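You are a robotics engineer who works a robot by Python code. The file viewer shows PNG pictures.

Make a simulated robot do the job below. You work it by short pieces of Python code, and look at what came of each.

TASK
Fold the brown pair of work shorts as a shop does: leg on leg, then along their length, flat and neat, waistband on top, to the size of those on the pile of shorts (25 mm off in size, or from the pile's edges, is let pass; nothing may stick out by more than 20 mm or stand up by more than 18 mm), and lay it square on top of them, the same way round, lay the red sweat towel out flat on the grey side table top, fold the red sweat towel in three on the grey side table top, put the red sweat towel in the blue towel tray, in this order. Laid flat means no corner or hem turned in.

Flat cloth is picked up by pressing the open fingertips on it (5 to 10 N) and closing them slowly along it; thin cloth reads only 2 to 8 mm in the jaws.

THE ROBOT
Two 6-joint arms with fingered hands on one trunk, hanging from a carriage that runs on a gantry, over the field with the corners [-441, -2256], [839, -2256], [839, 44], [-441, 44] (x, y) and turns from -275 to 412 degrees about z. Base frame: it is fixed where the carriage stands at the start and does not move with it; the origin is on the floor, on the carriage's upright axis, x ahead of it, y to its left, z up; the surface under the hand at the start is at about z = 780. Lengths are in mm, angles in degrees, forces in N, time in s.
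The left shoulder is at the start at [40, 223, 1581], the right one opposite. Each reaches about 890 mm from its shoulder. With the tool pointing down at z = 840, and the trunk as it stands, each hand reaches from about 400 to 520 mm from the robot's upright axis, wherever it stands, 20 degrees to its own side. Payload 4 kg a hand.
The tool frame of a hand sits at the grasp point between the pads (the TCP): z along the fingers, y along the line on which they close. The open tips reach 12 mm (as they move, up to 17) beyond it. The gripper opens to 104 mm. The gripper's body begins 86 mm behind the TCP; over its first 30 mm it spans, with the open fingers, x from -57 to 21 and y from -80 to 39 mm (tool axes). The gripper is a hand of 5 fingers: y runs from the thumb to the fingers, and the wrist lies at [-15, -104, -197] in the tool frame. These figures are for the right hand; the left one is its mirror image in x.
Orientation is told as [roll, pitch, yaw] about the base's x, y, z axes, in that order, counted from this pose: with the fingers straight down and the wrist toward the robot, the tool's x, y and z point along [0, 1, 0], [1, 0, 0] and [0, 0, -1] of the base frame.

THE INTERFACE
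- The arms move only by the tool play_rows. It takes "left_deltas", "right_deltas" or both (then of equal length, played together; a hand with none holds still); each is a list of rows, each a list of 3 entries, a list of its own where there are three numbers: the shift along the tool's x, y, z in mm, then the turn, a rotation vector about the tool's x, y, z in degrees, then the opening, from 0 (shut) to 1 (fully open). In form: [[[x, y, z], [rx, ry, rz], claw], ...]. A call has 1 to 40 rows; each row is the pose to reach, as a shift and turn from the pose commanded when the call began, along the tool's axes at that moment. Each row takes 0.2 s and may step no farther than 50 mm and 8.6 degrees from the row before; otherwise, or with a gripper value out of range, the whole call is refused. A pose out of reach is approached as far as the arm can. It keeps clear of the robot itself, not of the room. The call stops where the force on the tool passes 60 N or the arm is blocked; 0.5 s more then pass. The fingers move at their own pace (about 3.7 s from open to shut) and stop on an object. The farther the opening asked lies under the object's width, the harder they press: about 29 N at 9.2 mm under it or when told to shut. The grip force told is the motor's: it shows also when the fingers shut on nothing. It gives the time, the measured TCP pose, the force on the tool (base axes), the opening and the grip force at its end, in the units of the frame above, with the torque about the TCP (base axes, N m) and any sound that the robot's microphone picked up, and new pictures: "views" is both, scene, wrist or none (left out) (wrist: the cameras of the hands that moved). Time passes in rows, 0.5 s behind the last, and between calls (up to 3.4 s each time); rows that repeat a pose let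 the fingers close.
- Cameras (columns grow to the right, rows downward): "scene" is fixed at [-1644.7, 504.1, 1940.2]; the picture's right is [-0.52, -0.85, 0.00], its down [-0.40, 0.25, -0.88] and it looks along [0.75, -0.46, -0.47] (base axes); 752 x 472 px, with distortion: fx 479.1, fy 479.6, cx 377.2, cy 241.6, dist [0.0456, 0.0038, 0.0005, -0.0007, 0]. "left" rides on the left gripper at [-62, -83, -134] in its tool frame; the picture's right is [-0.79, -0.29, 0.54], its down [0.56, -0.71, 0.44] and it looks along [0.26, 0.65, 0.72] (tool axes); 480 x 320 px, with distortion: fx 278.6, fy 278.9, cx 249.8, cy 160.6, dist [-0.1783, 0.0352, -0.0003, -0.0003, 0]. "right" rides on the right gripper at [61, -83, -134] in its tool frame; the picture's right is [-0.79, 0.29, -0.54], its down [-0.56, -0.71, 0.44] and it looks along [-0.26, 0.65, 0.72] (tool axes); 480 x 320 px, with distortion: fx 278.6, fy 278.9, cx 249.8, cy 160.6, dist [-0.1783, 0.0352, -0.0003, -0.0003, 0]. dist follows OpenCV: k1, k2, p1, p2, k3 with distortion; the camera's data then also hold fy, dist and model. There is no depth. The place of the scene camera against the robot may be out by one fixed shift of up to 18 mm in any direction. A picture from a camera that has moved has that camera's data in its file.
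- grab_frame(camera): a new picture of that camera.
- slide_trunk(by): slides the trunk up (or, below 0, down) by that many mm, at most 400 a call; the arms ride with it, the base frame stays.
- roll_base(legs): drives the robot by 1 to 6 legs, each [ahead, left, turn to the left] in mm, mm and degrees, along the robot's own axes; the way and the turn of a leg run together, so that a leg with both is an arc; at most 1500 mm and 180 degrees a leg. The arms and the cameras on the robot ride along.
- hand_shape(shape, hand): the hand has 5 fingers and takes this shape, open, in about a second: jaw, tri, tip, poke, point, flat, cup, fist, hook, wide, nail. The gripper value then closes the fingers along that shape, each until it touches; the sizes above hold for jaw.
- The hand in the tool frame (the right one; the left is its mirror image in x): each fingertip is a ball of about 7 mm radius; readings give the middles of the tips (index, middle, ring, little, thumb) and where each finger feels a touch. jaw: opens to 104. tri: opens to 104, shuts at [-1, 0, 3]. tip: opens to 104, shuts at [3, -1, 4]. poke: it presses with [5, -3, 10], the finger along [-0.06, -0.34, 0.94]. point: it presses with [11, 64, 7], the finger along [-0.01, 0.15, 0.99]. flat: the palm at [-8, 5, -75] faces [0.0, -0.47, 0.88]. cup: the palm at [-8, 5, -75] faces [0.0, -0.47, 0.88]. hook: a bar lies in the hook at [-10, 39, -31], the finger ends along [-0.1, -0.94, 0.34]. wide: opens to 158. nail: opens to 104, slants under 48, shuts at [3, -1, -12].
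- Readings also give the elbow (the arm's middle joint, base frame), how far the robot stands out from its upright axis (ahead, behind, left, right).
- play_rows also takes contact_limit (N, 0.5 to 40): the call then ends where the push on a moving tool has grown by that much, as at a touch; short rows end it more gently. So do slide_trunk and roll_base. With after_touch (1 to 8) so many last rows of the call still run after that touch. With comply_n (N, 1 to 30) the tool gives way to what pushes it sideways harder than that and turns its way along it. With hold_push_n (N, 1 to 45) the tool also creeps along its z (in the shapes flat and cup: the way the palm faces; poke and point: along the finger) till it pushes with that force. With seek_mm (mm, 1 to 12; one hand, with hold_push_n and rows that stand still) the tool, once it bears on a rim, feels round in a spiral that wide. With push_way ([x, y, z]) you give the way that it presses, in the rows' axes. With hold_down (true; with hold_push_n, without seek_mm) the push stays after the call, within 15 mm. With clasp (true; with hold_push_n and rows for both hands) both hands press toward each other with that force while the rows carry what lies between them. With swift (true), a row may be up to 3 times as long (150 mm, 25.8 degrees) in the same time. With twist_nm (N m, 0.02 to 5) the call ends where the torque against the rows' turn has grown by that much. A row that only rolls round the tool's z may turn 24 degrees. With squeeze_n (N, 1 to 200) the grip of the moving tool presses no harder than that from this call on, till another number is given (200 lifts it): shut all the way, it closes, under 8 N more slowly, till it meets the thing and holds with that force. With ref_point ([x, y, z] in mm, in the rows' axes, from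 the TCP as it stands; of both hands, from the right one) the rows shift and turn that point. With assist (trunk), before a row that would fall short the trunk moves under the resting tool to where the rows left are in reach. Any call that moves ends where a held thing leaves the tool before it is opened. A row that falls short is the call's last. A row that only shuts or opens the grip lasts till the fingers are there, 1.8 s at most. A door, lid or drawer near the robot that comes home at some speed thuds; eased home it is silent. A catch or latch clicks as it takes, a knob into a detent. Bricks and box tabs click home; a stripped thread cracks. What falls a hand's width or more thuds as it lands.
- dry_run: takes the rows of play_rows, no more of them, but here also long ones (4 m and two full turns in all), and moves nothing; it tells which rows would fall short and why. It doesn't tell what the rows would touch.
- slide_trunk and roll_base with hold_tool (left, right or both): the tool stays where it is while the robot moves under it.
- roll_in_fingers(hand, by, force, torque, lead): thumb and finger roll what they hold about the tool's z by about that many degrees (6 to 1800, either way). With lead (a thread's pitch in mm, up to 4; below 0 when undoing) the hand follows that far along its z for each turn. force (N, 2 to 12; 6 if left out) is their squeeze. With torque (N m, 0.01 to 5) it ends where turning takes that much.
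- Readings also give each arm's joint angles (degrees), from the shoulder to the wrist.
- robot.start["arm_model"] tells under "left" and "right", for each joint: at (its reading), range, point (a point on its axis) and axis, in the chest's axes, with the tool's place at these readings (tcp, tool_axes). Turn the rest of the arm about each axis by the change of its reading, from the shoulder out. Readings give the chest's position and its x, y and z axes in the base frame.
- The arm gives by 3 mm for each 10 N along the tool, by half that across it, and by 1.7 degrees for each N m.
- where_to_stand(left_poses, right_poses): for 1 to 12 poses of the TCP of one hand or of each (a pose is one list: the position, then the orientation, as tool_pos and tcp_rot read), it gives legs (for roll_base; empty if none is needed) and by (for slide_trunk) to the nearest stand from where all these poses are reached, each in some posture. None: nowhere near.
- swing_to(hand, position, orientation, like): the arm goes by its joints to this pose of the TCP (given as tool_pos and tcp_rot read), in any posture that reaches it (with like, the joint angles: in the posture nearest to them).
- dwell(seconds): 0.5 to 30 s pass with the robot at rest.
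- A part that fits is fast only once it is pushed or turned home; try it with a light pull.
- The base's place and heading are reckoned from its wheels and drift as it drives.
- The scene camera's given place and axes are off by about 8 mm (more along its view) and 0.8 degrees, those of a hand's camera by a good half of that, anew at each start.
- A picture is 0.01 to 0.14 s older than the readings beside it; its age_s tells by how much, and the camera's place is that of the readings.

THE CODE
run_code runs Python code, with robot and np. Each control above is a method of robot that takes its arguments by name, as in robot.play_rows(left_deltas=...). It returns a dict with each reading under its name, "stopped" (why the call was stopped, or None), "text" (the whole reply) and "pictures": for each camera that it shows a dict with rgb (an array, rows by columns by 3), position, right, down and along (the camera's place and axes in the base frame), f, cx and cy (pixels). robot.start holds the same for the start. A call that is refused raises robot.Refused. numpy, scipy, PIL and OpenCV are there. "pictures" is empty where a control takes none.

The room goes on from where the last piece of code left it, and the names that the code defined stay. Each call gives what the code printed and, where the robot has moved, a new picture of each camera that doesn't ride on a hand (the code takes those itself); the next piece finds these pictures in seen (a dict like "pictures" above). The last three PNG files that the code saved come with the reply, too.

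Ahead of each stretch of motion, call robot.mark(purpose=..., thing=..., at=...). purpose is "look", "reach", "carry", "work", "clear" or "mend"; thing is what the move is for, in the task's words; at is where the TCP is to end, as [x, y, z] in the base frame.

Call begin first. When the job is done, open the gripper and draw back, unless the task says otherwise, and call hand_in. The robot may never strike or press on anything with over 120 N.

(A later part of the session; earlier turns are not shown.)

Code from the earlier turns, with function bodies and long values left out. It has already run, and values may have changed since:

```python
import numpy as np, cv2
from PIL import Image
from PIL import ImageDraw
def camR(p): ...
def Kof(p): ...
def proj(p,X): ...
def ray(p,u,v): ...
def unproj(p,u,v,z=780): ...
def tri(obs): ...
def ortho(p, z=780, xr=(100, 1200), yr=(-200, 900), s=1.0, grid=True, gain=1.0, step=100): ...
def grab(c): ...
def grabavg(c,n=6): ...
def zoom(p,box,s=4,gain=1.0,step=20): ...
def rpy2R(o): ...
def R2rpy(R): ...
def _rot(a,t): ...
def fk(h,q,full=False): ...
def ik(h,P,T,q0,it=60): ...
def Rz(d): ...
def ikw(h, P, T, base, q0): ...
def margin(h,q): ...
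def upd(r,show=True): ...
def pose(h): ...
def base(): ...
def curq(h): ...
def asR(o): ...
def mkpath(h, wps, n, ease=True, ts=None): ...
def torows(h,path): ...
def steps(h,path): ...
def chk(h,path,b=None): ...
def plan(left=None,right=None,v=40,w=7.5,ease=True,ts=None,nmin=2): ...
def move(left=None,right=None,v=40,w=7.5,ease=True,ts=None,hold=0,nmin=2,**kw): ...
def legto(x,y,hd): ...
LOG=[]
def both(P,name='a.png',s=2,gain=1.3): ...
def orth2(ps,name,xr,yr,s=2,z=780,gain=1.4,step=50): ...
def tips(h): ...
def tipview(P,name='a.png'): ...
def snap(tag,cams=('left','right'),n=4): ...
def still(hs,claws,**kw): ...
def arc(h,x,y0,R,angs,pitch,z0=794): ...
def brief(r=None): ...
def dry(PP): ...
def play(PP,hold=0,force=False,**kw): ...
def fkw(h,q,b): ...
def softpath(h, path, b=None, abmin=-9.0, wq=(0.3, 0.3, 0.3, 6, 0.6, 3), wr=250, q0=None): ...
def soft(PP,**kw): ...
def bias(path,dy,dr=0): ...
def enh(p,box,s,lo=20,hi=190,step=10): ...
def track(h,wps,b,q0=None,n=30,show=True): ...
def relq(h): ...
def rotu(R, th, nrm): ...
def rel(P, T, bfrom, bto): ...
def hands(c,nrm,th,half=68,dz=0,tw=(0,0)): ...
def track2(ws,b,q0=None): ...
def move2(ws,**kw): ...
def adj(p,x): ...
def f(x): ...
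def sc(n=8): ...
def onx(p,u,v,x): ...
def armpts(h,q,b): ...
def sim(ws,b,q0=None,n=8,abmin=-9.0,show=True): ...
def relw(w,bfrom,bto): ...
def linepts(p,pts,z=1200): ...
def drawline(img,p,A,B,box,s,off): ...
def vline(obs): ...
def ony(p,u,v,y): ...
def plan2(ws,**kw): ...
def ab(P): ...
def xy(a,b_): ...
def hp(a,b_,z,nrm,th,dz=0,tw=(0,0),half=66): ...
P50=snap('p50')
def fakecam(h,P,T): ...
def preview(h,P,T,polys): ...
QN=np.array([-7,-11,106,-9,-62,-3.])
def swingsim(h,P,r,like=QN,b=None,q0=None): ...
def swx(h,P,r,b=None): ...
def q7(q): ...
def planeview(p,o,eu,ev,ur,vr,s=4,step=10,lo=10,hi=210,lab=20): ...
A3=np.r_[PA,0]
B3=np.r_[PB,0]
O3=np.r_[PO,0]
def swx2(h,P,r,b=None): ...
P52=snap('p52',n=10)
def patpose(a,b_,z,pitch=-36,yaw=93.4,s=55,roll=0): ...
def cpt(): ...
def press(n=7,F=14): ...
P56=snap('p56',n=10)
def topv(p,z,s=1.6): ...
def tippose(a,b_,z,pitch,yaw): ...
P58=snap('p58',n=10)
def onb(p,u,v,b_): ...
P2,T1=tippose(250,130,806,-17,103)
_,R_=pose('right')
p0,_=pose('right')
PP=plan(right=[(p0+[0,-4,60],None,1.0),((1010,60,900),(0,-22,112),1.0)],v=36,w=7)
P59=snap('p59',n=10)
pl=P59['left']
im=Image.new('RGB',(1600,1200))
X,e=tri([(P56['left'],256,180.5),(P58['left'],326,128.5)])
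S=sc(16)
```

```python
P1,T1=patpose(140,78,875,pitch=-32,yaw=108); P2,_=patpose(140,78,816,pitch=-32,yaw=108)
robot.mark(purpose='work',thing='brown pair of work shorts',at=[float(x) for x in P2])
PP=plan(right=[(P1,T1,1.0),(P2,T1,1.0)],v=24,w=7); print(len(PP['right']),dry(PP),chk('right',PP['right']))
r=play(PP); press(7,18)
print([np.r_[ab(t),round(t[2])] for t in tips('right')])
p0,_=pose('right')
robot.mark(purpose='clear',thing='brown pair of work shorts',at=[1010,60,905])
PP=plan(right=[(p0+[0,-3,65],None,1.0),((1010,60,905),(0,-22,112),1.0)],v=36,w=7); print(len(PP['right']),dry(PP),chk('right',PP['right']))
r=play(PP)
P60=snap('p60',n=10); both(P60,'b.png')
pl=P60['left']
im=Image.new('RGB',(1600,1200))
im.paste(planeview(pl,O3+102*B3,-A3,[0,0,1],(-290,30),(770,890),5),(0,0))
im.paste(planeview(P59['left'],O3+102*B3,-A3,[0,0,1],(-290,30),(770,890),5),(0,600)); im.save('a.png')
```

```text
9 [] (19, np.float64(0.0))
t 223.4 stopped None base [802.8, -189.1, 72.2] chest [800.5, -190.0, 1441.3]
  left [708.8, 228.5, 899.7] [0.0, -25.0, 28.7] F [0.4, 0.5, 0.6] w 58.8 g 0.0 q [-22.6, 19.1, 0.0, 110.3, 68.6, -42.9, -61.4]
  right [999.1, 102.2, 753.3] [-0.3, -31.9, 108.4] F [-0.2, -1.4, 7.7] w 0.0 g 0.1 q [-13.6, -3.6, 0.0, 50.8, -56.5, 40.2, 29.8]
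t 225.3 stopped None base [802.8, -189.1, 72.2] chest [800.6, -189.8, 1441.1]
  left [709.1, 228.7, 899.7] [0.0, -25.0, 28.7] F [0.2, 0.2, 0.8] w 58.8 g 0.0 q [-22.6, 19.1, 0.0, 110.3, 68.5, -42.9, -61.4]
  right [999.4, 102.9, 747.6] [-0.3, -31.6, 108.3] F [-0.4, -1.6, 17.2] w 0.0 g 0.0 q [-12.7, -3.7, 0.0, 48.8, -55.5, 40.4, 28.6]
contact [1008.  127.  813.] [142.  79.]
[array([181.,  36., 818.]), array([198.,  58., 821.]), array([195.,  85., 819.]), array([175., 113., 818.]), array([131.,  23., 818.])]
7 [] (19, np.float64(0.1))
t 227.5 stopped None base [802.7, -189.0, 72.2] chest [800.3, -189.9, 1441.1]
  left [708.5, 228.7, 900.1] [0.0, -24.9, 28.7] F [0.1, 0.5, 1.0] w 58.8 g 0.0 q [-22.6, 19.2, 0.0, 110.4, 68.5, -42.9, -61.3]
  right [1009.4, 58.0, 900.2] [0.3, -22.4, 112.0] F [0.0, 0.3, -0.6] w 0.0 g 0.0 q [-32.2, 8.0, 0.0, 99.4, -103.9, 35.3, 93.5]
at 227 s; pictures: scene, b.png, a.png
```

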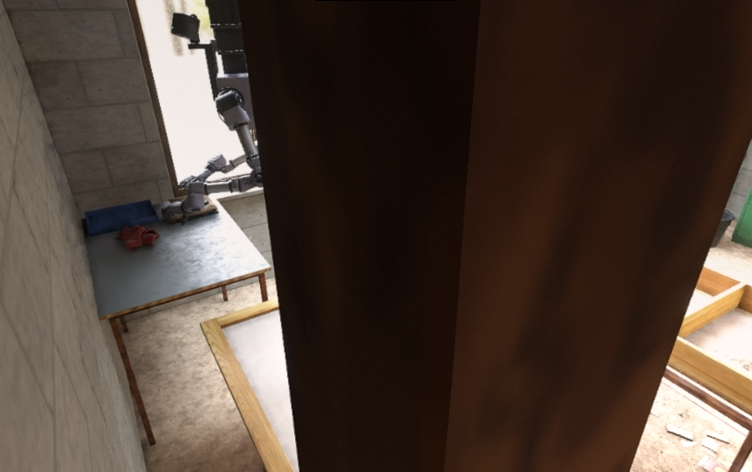

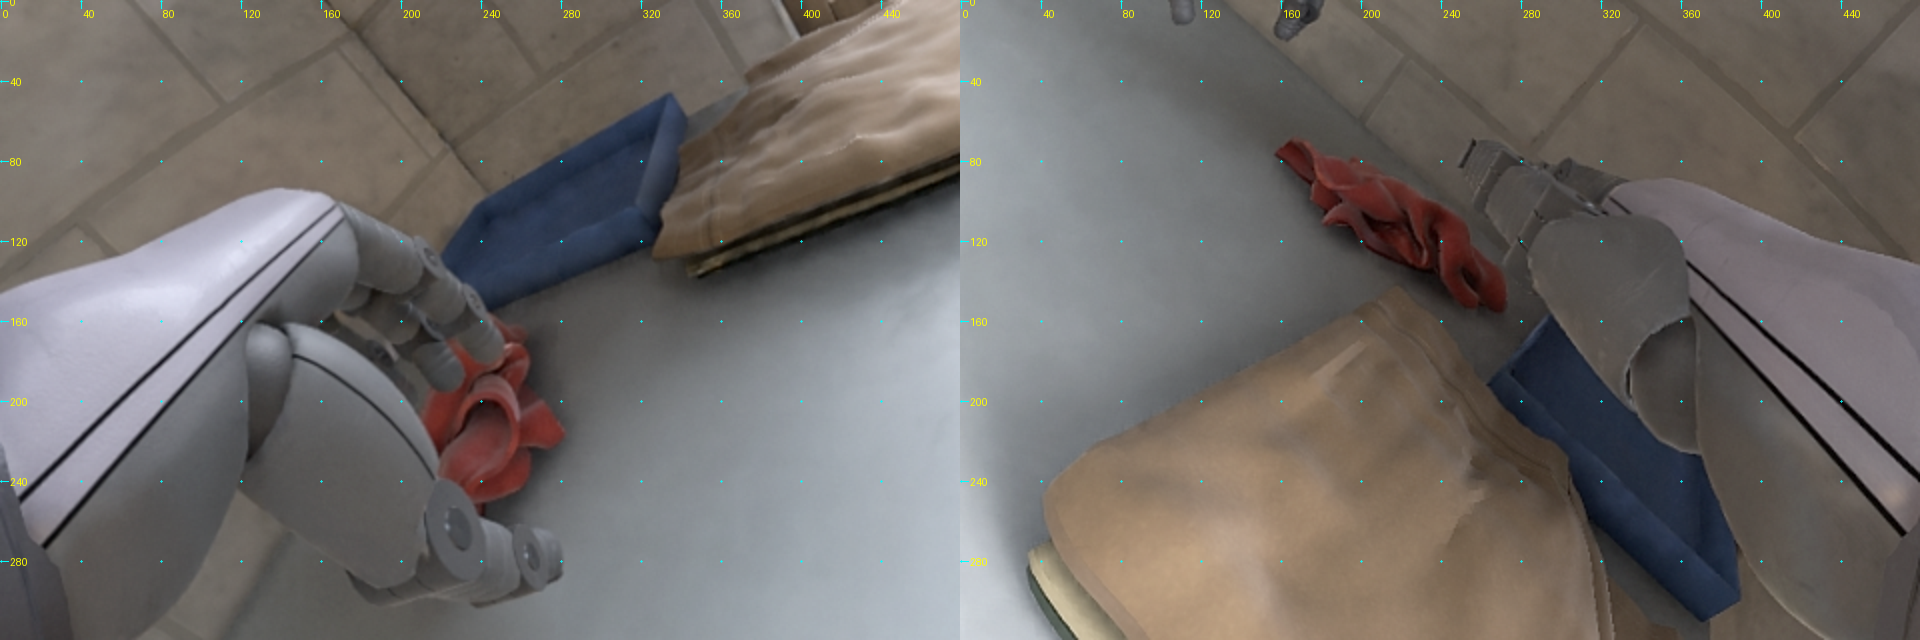

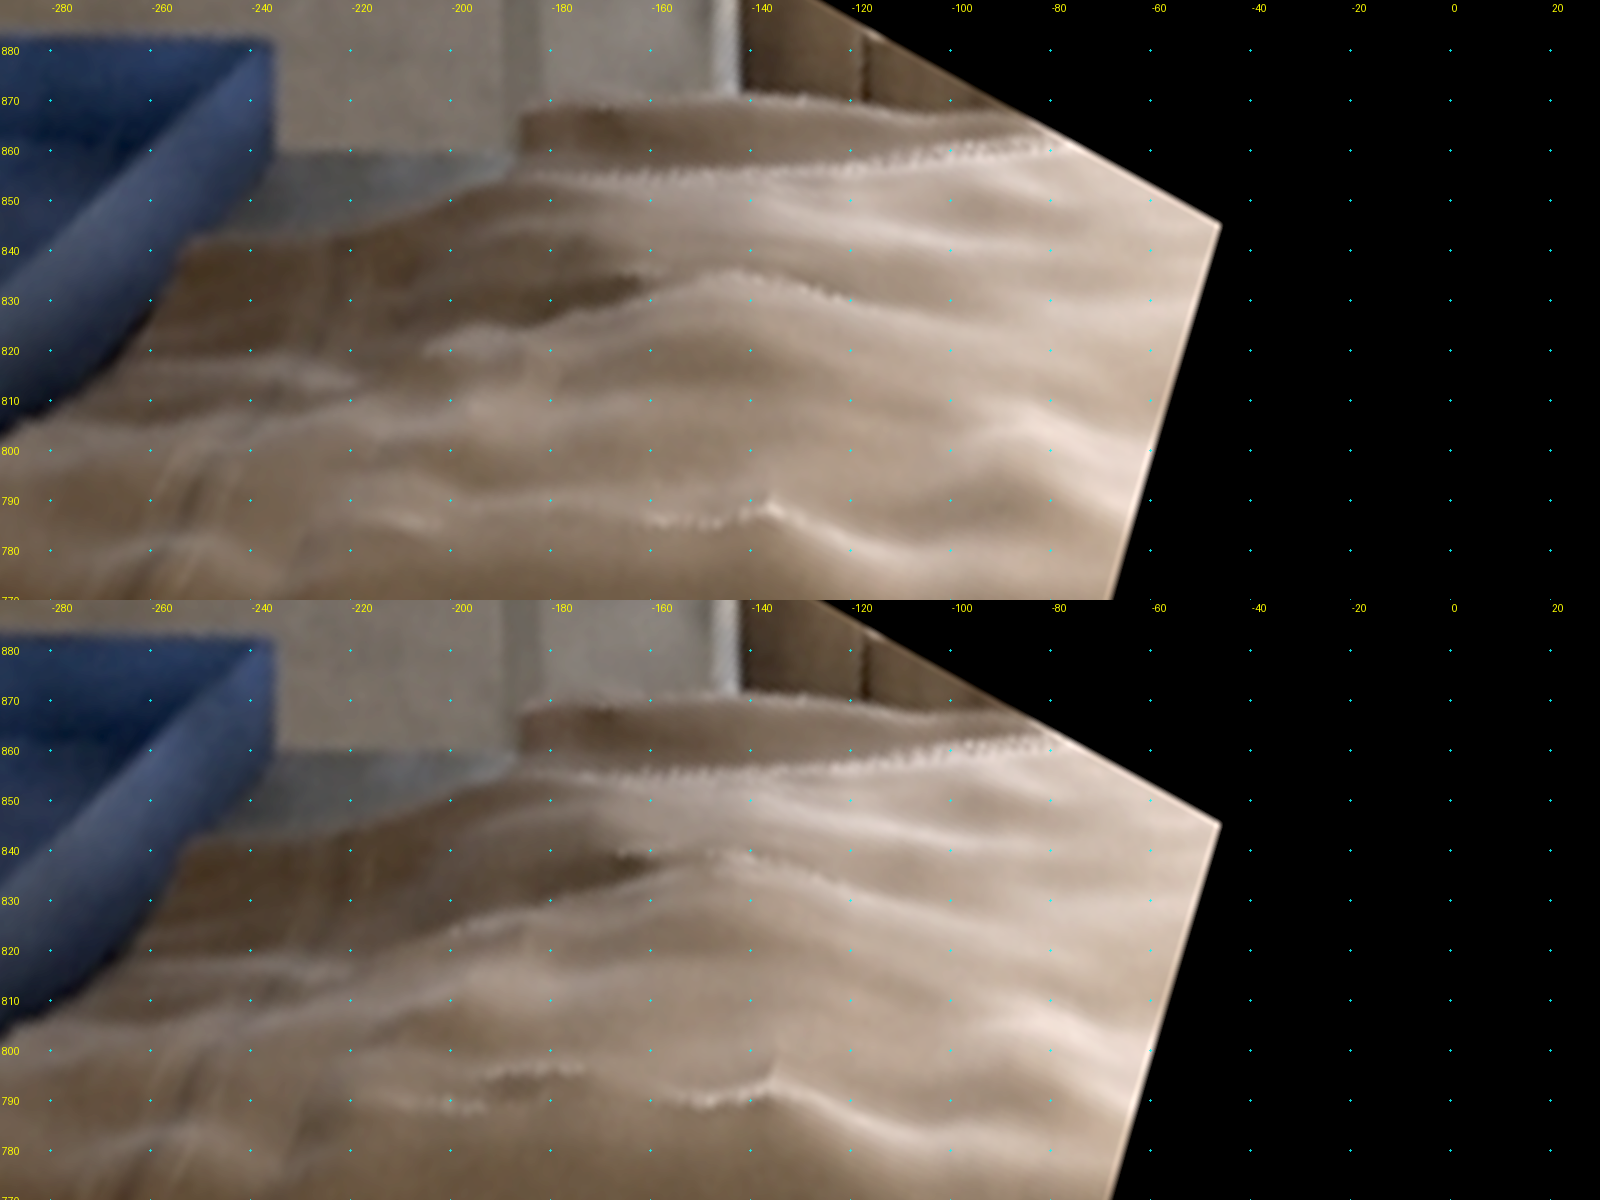

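```python
def towcrop(p,s=None,W=900,H=560,c=(835,420,810),r=175):
    uv=proj(p,[c])[0]; d=np.linalg.norm(np.array(c)-p['position']); hw=int(p['f']*r/d); hh=int(hw*H/W)
    box=(int(uv[0]-hw),int(uv[1]-hh),int(uv[0]+hw),int(uv[1]+hh))
    q=dict(p); a=p['rgb'].astype(float); q['rgb']=(255*np.clip((a-8)/170,0,1)).astype(np.uint8)
    t=zoom(q,box,W/(2*hw),1.35,10 if hw<60 else 20); ImageDraw.Draw(t).text((300,25),'%s %s %s'%(p.get('tag'),p.get('cam'),np.array(p['position']).round()),fill=(255,0,255)); return t
im=Image.new('RGB',(1800,1680))
for k,p in enumerate([P60['right'],P60['left'],P50['right'],LOG[88],P56['right'],P52['right']]): im.paste(towcrop(p),((k%2)*900,(k//2)*560))
im.save('a.png')
c=[]
for i,p in enumerate(LOG):
    if p['cam']=='scene': continue
    a=p['rgb'].astype(int); n=((a[...,0]>1.7*a[...,1])&(a[...,0]>1.7*a[...,2])&(a[...,0]>70)&(abs(a[...,1]-a[...,2])<14)).sum()
    if n>900: c.append((i,p['tag'],p['cam'],int(n),np.array(p['position']).round().tolist()))
print(c)
```

```text
[(2, 'p2', 'right', 2436, [668.0, 380.0, 1194.0]), (5, 'p3', 'right', 3516, [668.0, 380.0, 1064.0]), (17, 'p8', 'right', 4930, [678.0, 161.0, 1138.0]), (32, 'p13', 'right', 1337, [649.0, -217.0, 1008.0]), (38, 'p16', 'left', 983, [382.0, -38.0, 1048.0]), (73, 'p34', 'left', 1483, [893.0, -31.0, 1153.0]), (76, 'p35', 'right', 1411, [1143.0, 86.0, 1007.0]), (84, 'p38', 'right', 1106, [1146.0, 1.0, 1058.0]), (85, 'p39', 'left', 2137, [895.0, 118.0, 980.0]), (86, 'p39', 'right', 3745, [1117.0, 141.0, 982.0]), (87, 'p40', 'left', 2122, [895.0, 118.0, 980.0]), (88, 'p40', 'right', 3183, [1117.0, 141.0, 982.0]), (90, 'p41', 'right', 1843, [1117.0, 140.0, 1111.0]), (92, 'p50', 'right', 1636, [1117.0, 140.0, 1111.0]), (94, 'p51', 'right', 2124, [1118.0, 141.0, 1112.0]), (104, 'p57',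 'left', 2012, [626.0, 106.0, 986.0]), (106, 'p58', 'left', 2068, [625.0, 106.0, 987.0]), (107, 'p58', 'right', 1140, [1039.0, 23.0, 928.0]), (108, 'p59', 'left', 1915, [625.0, 106.0, 986.0]), (110, 'p60', 'left', 1968, [625.0, 106.0, 986.0])]
at 227 s; pictures: a.png
```

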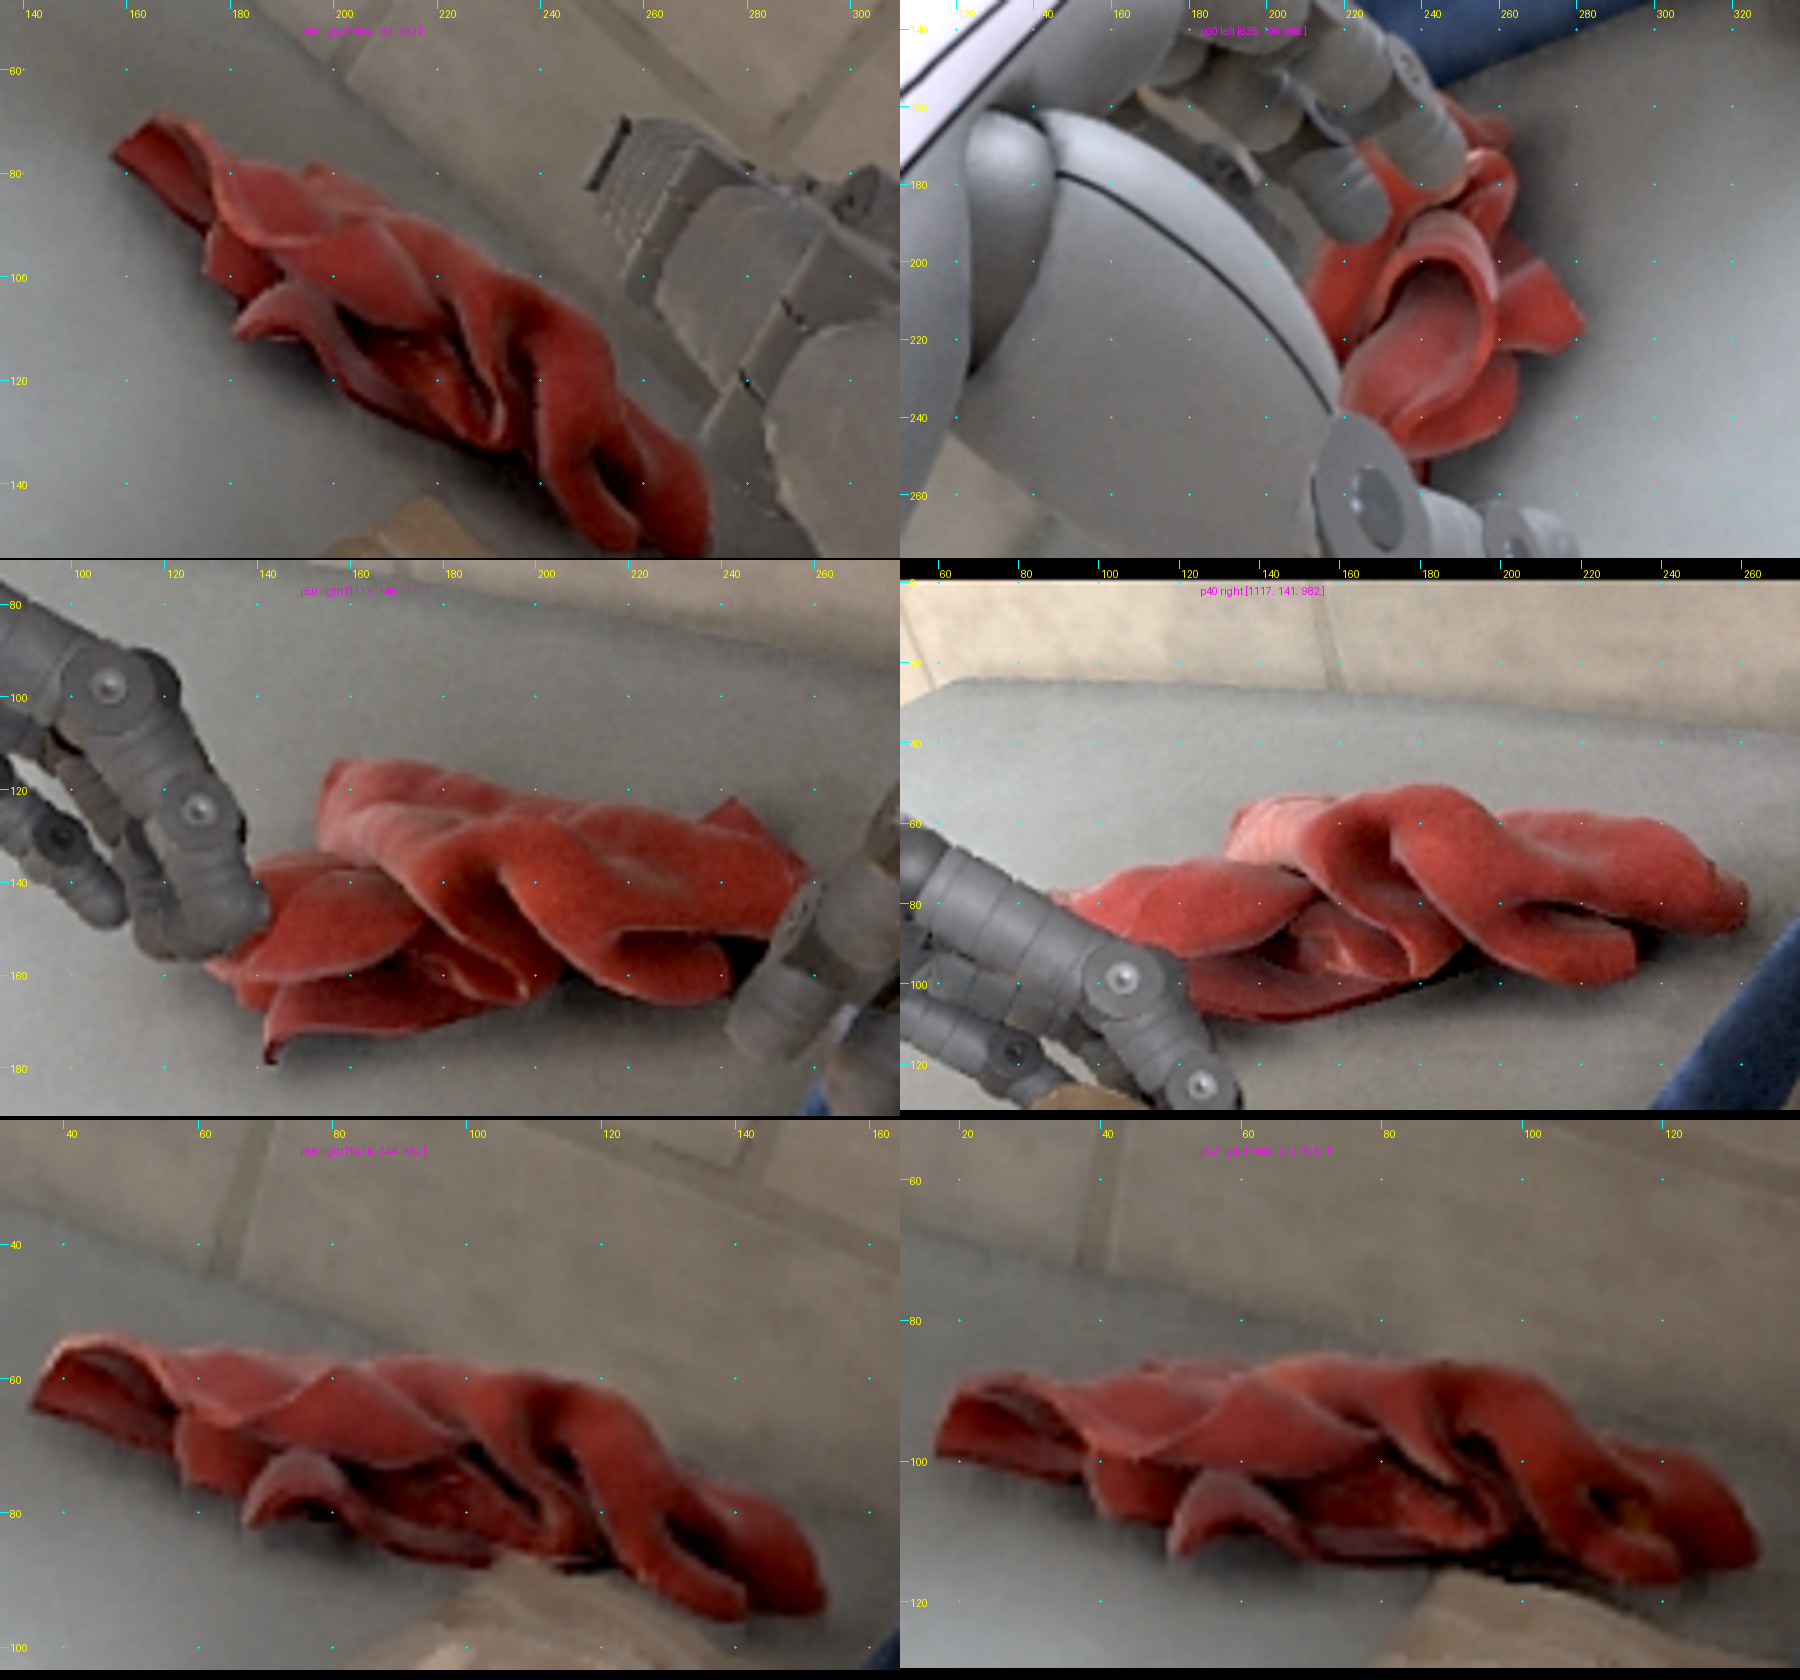

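```python
im=Image.new('RGB',(1800,1680))
for k,p in enumerate([LOG[2],LOG[5],LOG[17],LOG[32],LOG[38],LOG[73]]): im.paste(towcrop(p,r=210),((k%2)*900,(k//2)*560))
im.save('a.png')
orth2([LOG[2],LOG[5],LOG[17]],'b.png',(660,1000),(270,570),s=2,z=805,gain=1.6)
```

```text
at 227 s; pictures: a.png, b.png
```

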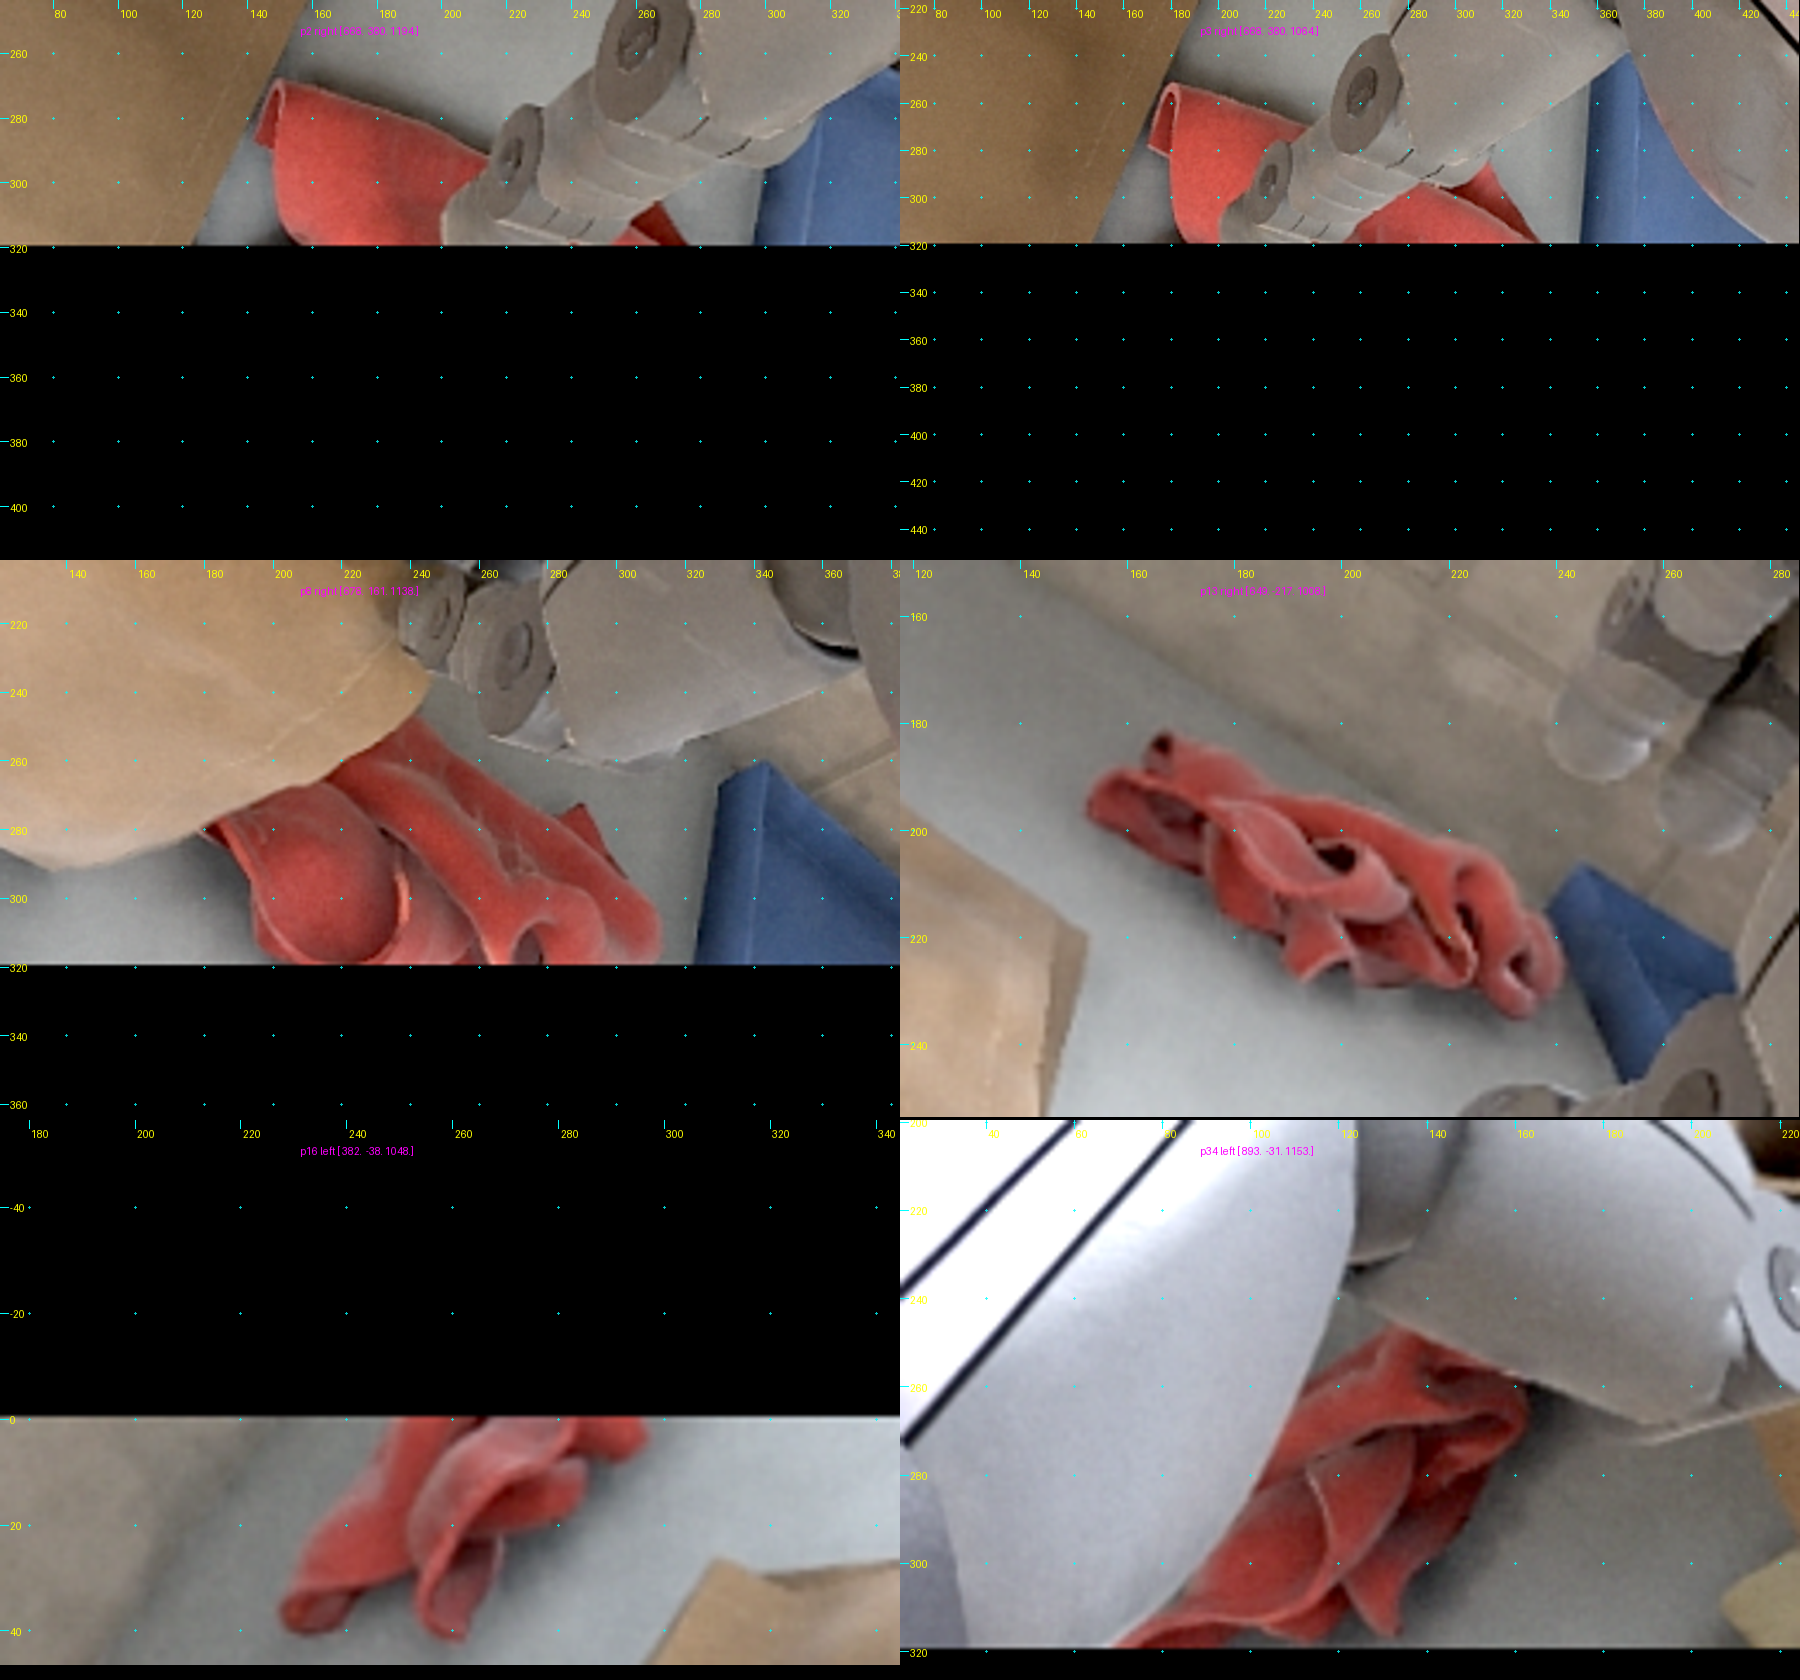

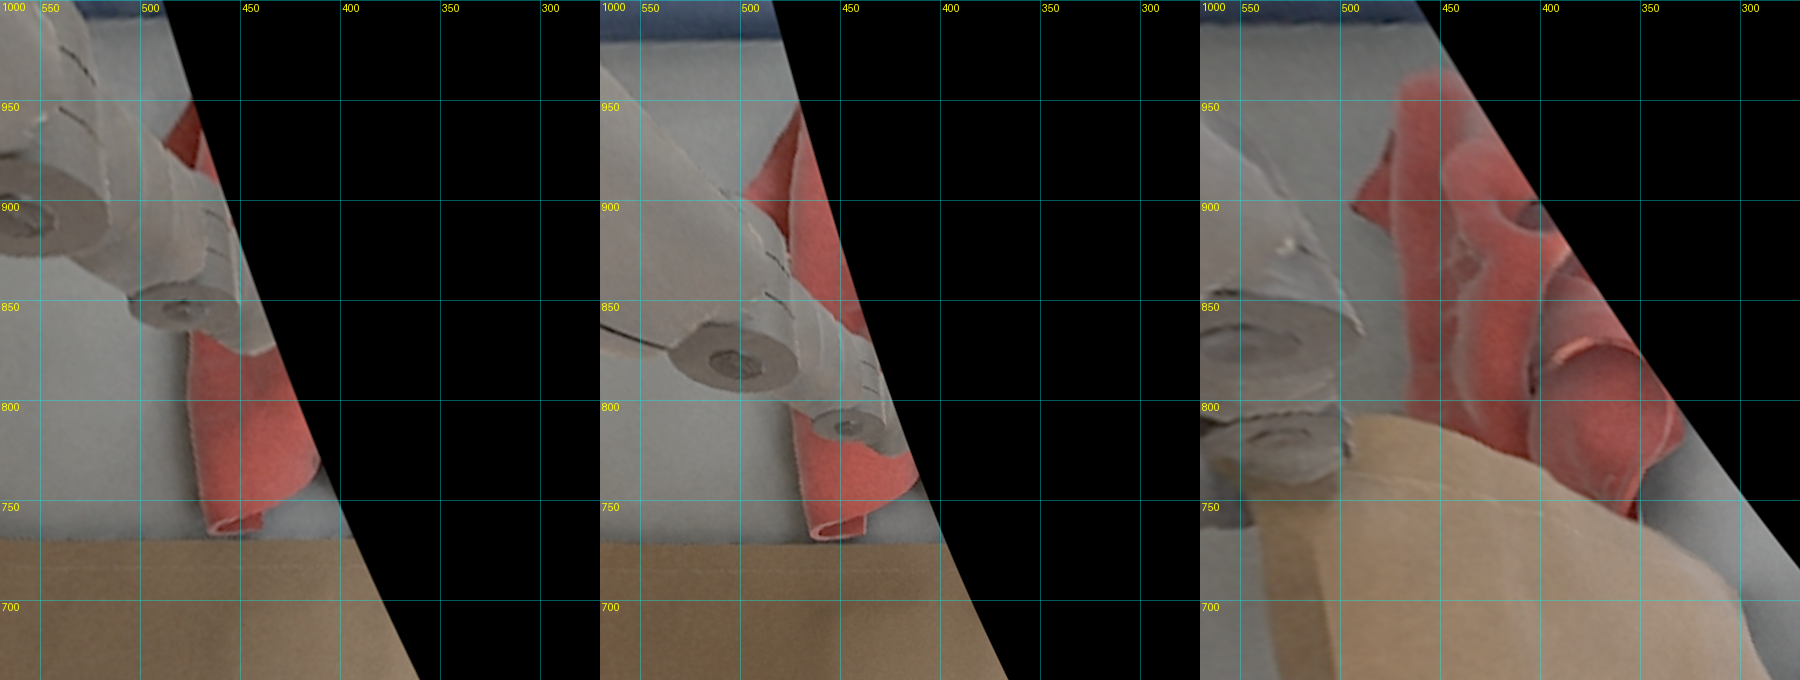

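```python
TOW=[(715,365,790),(815,312,790),(890,370,790),(960,450,790),(920,515,790),(735,465,790)]
B=(780,-60,90,1441)
def preview2(h,P,T,polys,ref):
    q=fakecam(h,P,T); im=Image.fromarray(ref[h]['rgb']).resize((960,640)); d=ImageDraw.Draw(im)
    for pl in polys:
        pl=np.array(pl,float); pts=np.vstack([np.linspace(pl[i],pl[(i+1)%len(pl)],10) for i in range(len(pl))])
        uv=proj(q,pts); uv=uv[uv[:,0]>-5000]*2
        if len(uv)>1: d.line([tuple(x) for x in uv],fill=(0,255,0),width=3)
    d.text((5,5),str(q['position'].round()),fill=(255,255,0)); return im
cands=[('left',(660,350,900),(0,0,60)),('left',(670,380,920),(0,5,55)),('right',(890,310,930),(0,5,105)),('right',(880,300,900),(0,0,100))]
im=Image.new('RGB',(1920,1280))
for k,(h,P,r) in enumerate(cands):
    q,e=ikw(h,P,asR(r),B,QN); print(h,P,r,q.round(),round(e,1))
    im.paste(preview2(h,P,r,[TOW],P52),((k%2)*960,(k//2)*640))
im.save('a.png')
swingsim('right',(890,310,930),(0,5,105),b=B)
```

```text
left (660, 350, 900) (0, 0, 60) [ -9. -19. 106.   3. -66. -39.] 0.0
left (670, 380, 920) (0, 5, 55) [ -0. -21. 101.  -1. -75. -40.] 0.0
right (890, 310, 930) (0, 5, 105) [-14. -23. 114. -16. -67. -30.] 79.5
right (880, 300, 900) (0, 0, 100) [-20. -23. 110. -16. -53. -27.] 86.3
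right [ -32.2    8.    99.4 -103.9   35.3   93.5] -> [-14. -23. 114. -16. -67. -30.] 79.5
   [902. 240. 900.] cam [938. 104. 993.] fing [897. 293. 912.] elbow [1051. -176. 1137.] wrist [1025.  119. 1043.]
   [929. 310. 949.] cam [ 934.  151. 1005.] fing [933. 359. 974.] elbow [1028. -165. 1129.] wrist [1018.  137. 1059.]
   [974. 355. 986.] cam [ 938.  193. 1018.] fing [ 985.  397. 1018.] elbow [1005. -154. 1122.] wrist [1013.  153. 1074.]
   [1021.  375. 1004.] cam [ 949.  224. 1028.] fing [1040.  412. 1038.] elbow [ 981. -141. 1118.] wrist [1008.  167. 1087.]
   [1058.  374. 1000.] cam [ 957.  242. 1032.] fing [1082.  410. 1032.] elbow [ 958. -127. 1116.] wrist [1003.  180. 1098.]
   [1071.  360.  979.] cam [ 957.  247. 1033.] fing [1100.  398. 1005.] elbow [ 935. -113. 1115.] wrist [ 997.  192. 1108.]
   [1058.  341.  953.] cam [ 946.  243. 1033.] fing [1088.  384.  969.] elbow [ 913.  -99. 1117.] wrist [ 990.  204. 1116.]
   [1019.  323.  931.] cam [ 926.  234. 1040.] fing [1046.  370.  936.] elbow [ 890.  -84. 1121.] wrist [ 980.  217. 1124.]
   [961. 308. 923.] cam [ 902.  222. 1056.] fing [978. 360. 917.] elbow [ 869.  -70. 1127.] wrist [ 968.  229. 1132.]
at 227 s; pictures: a.png
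```

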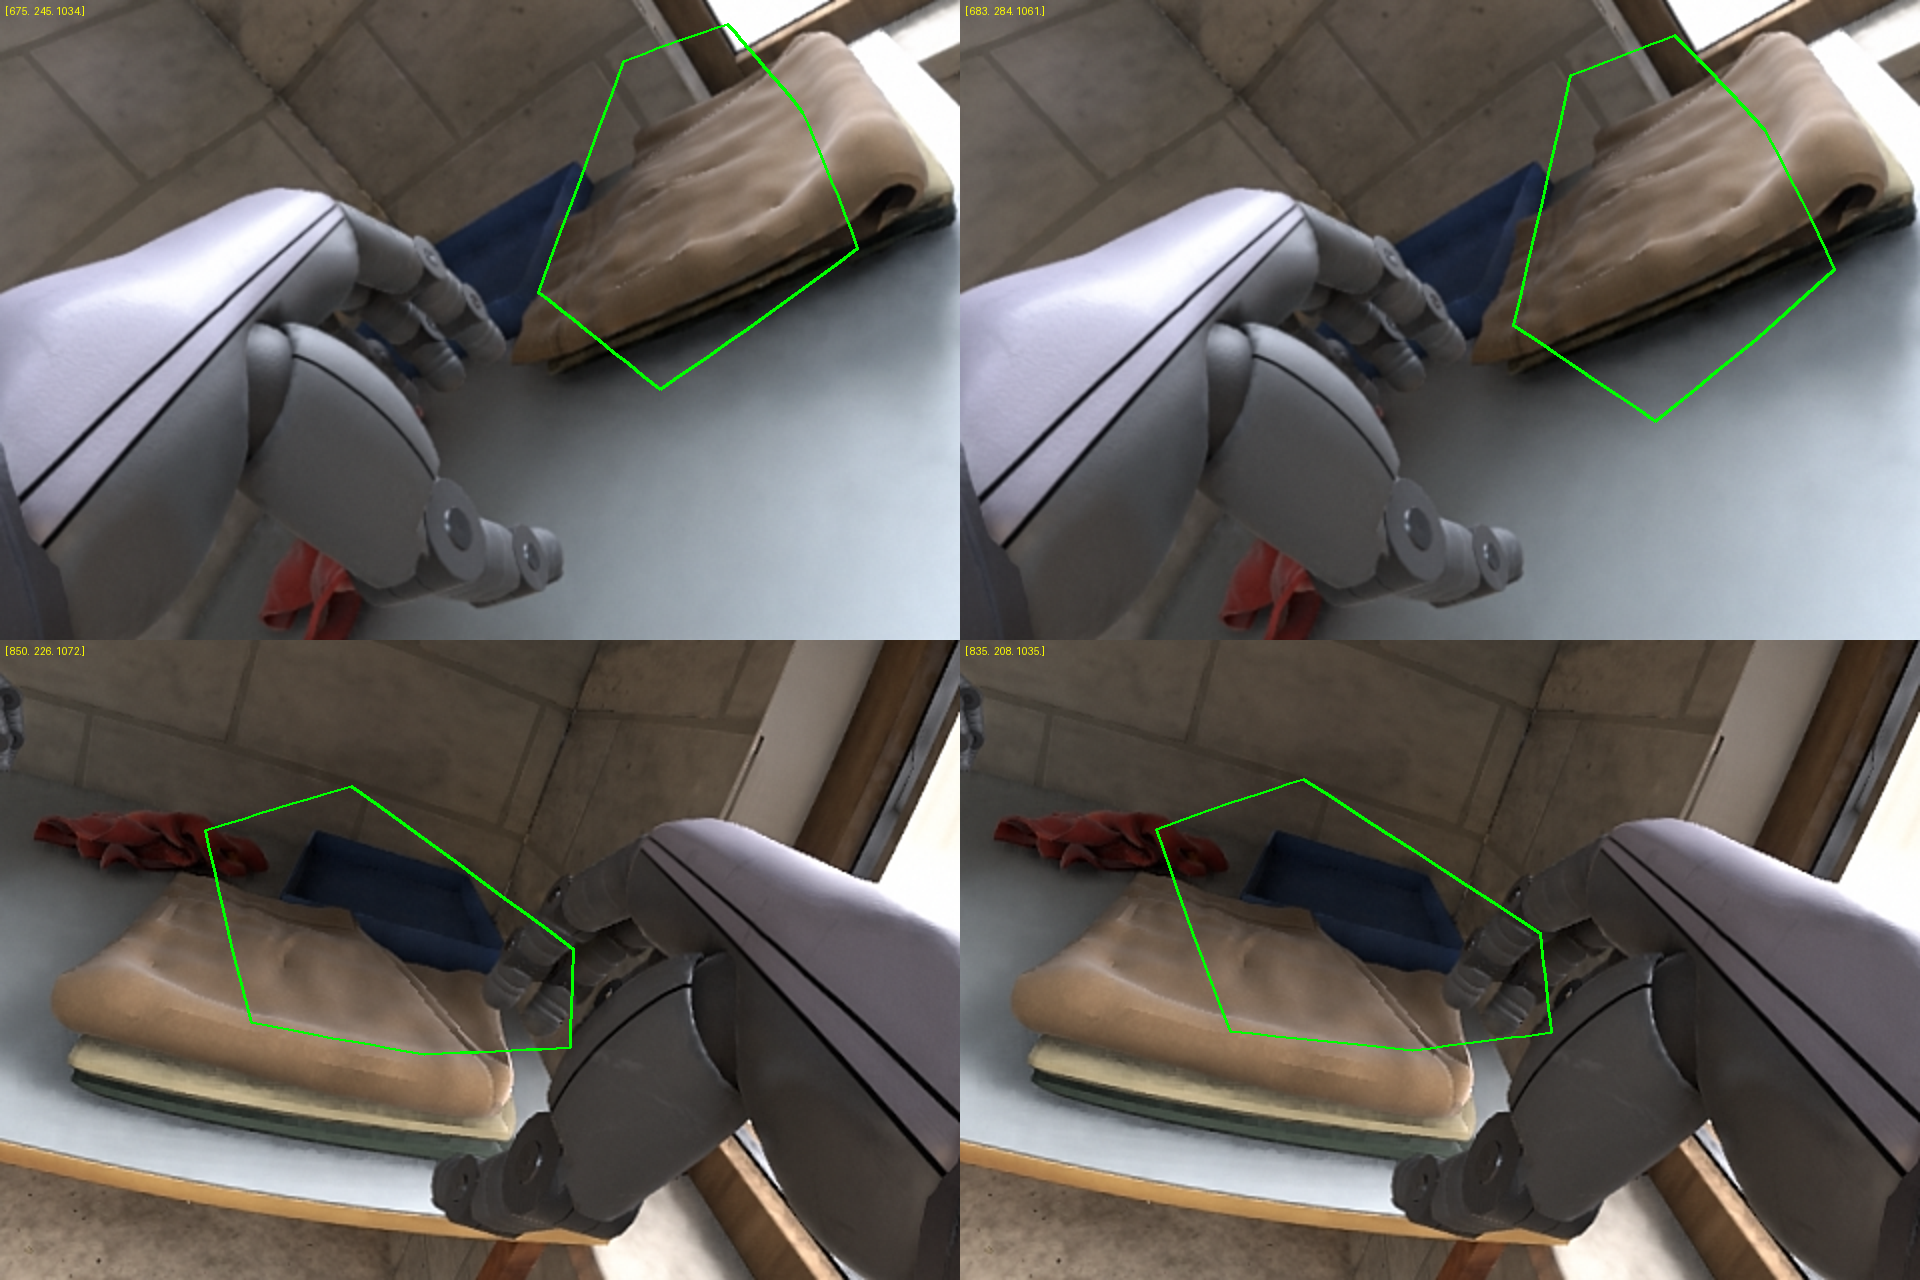

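```python
B0=(0,0,0,1441)
QP=np.array([-10,5,70,-120,60,120.])
def best(h,P,T,b,fam):
    out=None
    for q0 in ([QN,np.array([-10,0,90,50,-70,-60.]),np.array([-10,0,90,-40,-70,40.])] if fam<0 else [QP,np.array([-10,5,80,-150,80,100.]),np.array([-10,5,60,-60,50,40.])]):
        q,e=ikw(h,P,T,b,q0)
        if e<1 and q[4]*fam>0: return q
    return None
for pitch in (0,-25):
  for fam in (-1,1):
    print('pitch',pitch,'family',fam)
    for yaw in (-30,0,30,45,60,90,120):
        row=[]
        for ahead in (250,400,520):
            lim=None
            for right in range(-150,400,25):
                q=best('right',(ahead,-right,795),rpy2R((0,pitch,yaw)),B0,fam)
                if q is not None and q[1]>=-9: lim=(right,q.round().astype(int).tolist()); break
            row.append(lim)
        print('  inward',yaw,row)
```

```text
pitch 0 family -1
  inward -30 [(275, [-33, -6, 94, -40, -32, 54]), (250, [-10, -9, 79, -39, -40, 49]), (250, [11, -7, 56, -39, -39, 54])]
  inward 0 [(225, [-34, -8, 101, -5, -30, -3]), (225, [-11, -7, 86, -7, -38, 1]), (200, [9, -8, 63, -12, -36, 6])]
  inward 30 [(175, [-31, -8, 105, 20, -45, -47]), (175, [-8, -6, 88, 17, -50, -40]), (150, [13, -7, 64, 15, -45, -38])]
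  inward 45 [(150, [-29, -8, 105, 26, -54, -62]), (150, [-5, -6, 87, 24, -57, -56]), (125, [17, -7, 60, 23, -51, -55])]
  inward 60 [(150, [-25, -5, 104, 31, -64, -73]), (125, [-1, -7, 83, 27, -66, -69]), (100, [22, -8, 52, 28, -57, -70])]
  inward 90 [(125, [-17, -8, 98, 30, -84, -96]), (100, [8, -8, 72, 29, -81, -94]), None]
  inward 120 [(150, [-9, -7, 90, 25, -101, -119]), (125, [19, -7, 58, 26, -94, -119]), None]
pitch 0 family 1
  inward -30 [None, None, None]
  inward 0 [None, (325, [-10, 24, 77, -148, 31, 170]), (250, [10, 11, 61, -162, 34, 170])]
  inward 30 [(50, [-31, -9, 93, -155, 34, 126]), (50, [-7, -7, 77, -161, 40, 136]), (25, [16, -8, 49, -162, 34, 138])]
  inward 45 [(50, [-28, -6, 91, -147, 42, 110]), (25, [-3, -8, 72, -153, 45, 118]), (0, [21, -8, 39, -151, 36, 116])]
  inward 60 [(25, [-24, -8, 88, -146, 51, 97]), (0, [1, -9, 66, -150, 52, 103]), (0, [28, -7, 28, -141, 41, 96])]
  inward 90 [(25, [-16, -6, 83, -147, 71, 76]), (0, [11, -7, 54, -147, 68, 78]), None]
  inward 120 [(25, [-7, -8, 76, -156, 89, 56]), (0, [24, -8, 36, -154, 79, 55]), None]
pitch -25 family -1
  inward -30 [(200, [-35, -9, 76, -128, -33, 139]), (225, [-15, -7, 65, -111, -30, 122]), (200, [6, -8, 43, -110, -33, 122])]
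  inward 0 [(175, [-40, -4, 101, 94, -1, -98]), (275, [-18, 1, 81, 9, -1, -8]), (75, [4, -8, 50, -153, -10, 146])]
  inward 30 [(100, [-36, -6, 100, 73, -28, -92]), (100, [-15, -7, 87, 56, -29, -75]), (75, [6, -9, 66, 53, -26, -73])]
  inward 45 [(75, [-32, -5, 99, 68, -41, -94]), (50, [-10, -9, 83, 57, -42, -84]), (50, [12, -7, 59, 62, -39, -86])]
  inward 60 [(50, [-26, -6, 96, 64, -55, -96]), (25, [-3, -8, 77, 58, -55, -90]), (0, [23, -8, 43, 65, -48, -98])]
  inward 90 [(25, [-13, -7, 86, 56, -82, -105]), (0, [15, -8, 55, 57, -77, -106]), None]
  inward 120 [(50, [2, -8, 70, 46, -104, -119]), None, None]
pitch -25 family 1
  inward -30 [(250, [-38, -7, 101, 92, 25, -85]), (225, [-17, -7, 89, 109, 30, -104]), (200, [3, -9, 69, 106, 32, -102])]
  inward 0 [(225, [-38, -7, 88, -6, 12, -1]), (275, [-17, 1, 78, -5, 2, 5]), (275, [2, 1, 58, -11, 2, 12])]
  inward 30 [(100, [-34, -7, 77, -67, 29, 41]), (75, [-13, -7, 63, -80, 24, 56]), (75, [8, -6, 42, -74, 23, 53])]
  inward 45 [(50, [-30, -6, 74, -85, 38, 50]), (25, [-8, -7, 58, -93, 35, 61]), (25, [15, -7, 31, -84, 34, 53])]
  inward 60 [(0, [-24, -7, 71, -100, 48, 56]), (-25, [-1, -8, 51, -103, 45, 61]), (0, [29, -6, 7, -85, 44, 41])]
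  inward 90 [(-50, [-10, -8, 61, -120, 69, 56]), (-75, [21, -9, 21, -114, 62, 49]), None]
  inward 120 [(-50, [6, -8, 45, -136, 88, 46]), None, None]
at 227 s; pictures: none, as the robot has not moved
```

```python
B=(770,-60,90,1441)
cands=[('left',(655,365,915),(0,0,52)),('left',(650,380,900),(0,0,45)),('right',(900,320,930),(0,0,125)),('right',(900,330,900),(0,0,128))]
im=Image.new('RGB',(1920,1280))
for k,(h,P,r) in enumerate(cands):
    q=best(h,P,asR(r),B,1); print(h,P,r,q.round())
    im.paste(preview2(h,P,r,[TOW],P52),((k%2)*960,(k//2)*640))
im.save('a.png')
qL=swingsim('left',(655,365,915),(0,0,52),like=best('left',(655,365,915),asR((0,0,52)),B,1),b=B)
print(fkw('right',curq('right'),B)[0]); track('right',[((900,320,930),(0,0,125))],B)
```

```text
left (655, 365, 915) (0, 0, 52) [  -4.    4.   98. -152.   65.  138.]
left (650, 380, 900) (0, 0, 45) [  -0.    6.   90. -146.   65.  129.]
right (900, 320, 930) (0, 0, 125) [ -12.    8.  109. -151.   65.  144.]
right (900, 330, 900) (0, 0, 128) [ -10.    7.  101. -149.   61.  137.]
left [-22.6  19.2 110.4  68.5 -42.9 -61.3] -> [  -4.    4.   98. -152.   65.  138.] 0.0
   [553. 310. 900.] cam [507. 172. 986.] fing [561. 362. 914.] elbow [ 434. -117. 1129.] wrist [ 420.  191. 1035.]
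   [476. 368. 917.] cam [491. 220. 997.] fing [467. 419. 934.] elbow [ 444. -106. 1122.] wrist [ 409.  206. 1055.]
   [431. 417. 980.] cam [ 482.  263. 1027.] fing [ 412.  460. 1008.] elbow [ 455.  -94. 1116.] wrist [ 410.  219. 1082.]
   [ 439.  449. 1060.] cam [ 495.  289. 1067.] fing [ 419.  482. 1098.] elbow [ 466.  -82. 1111.] wrist [ 423.  231. 1108.]
   [ 499.  459. 1119.] cam [ 529.  294. 1097.] fing [ 485.  489. 1162.] elbow [ 477.  -69. 1106.] wrist [ 449.  241. 1130.]
   [ 584.  451. 1126.] cam [ 572.  283. 1106.] fing [ 579.  483. 1169.] elbow [ 487.  -56. 1103.] wrist [ 482.  252. 1142.]
   [ 656.  428. 1077.] cam [ 608.  267. 1095.] fing [ 662.  469. 1112.] elbow [ 498.  -43. 1100.] wrist [ 519.  264. 1142.]
   [682. 398. 995.] cam [ 634.  257. 1075.] fing [ 694.  448. 1012.] elbow [ 509.  -30. 1098.] wrist [ 552.  277. 1132.]
   [655. 365. 915.] cam [ 652.  262. 1049.] fing [659. 419. 910.] elbow [ 520.  -16. 1097.] wrist [ 579.  292. 1112.]
[892.4 240.2 899.8]
right [900. 320. 930.] [  0.   0. 125.] q [ -12.1    7.9  108.5 -151.4   65.3  144. ] err 0.2 min|q5| 35 minab 8 dq 3
at 227 s; pictures: a.png
```

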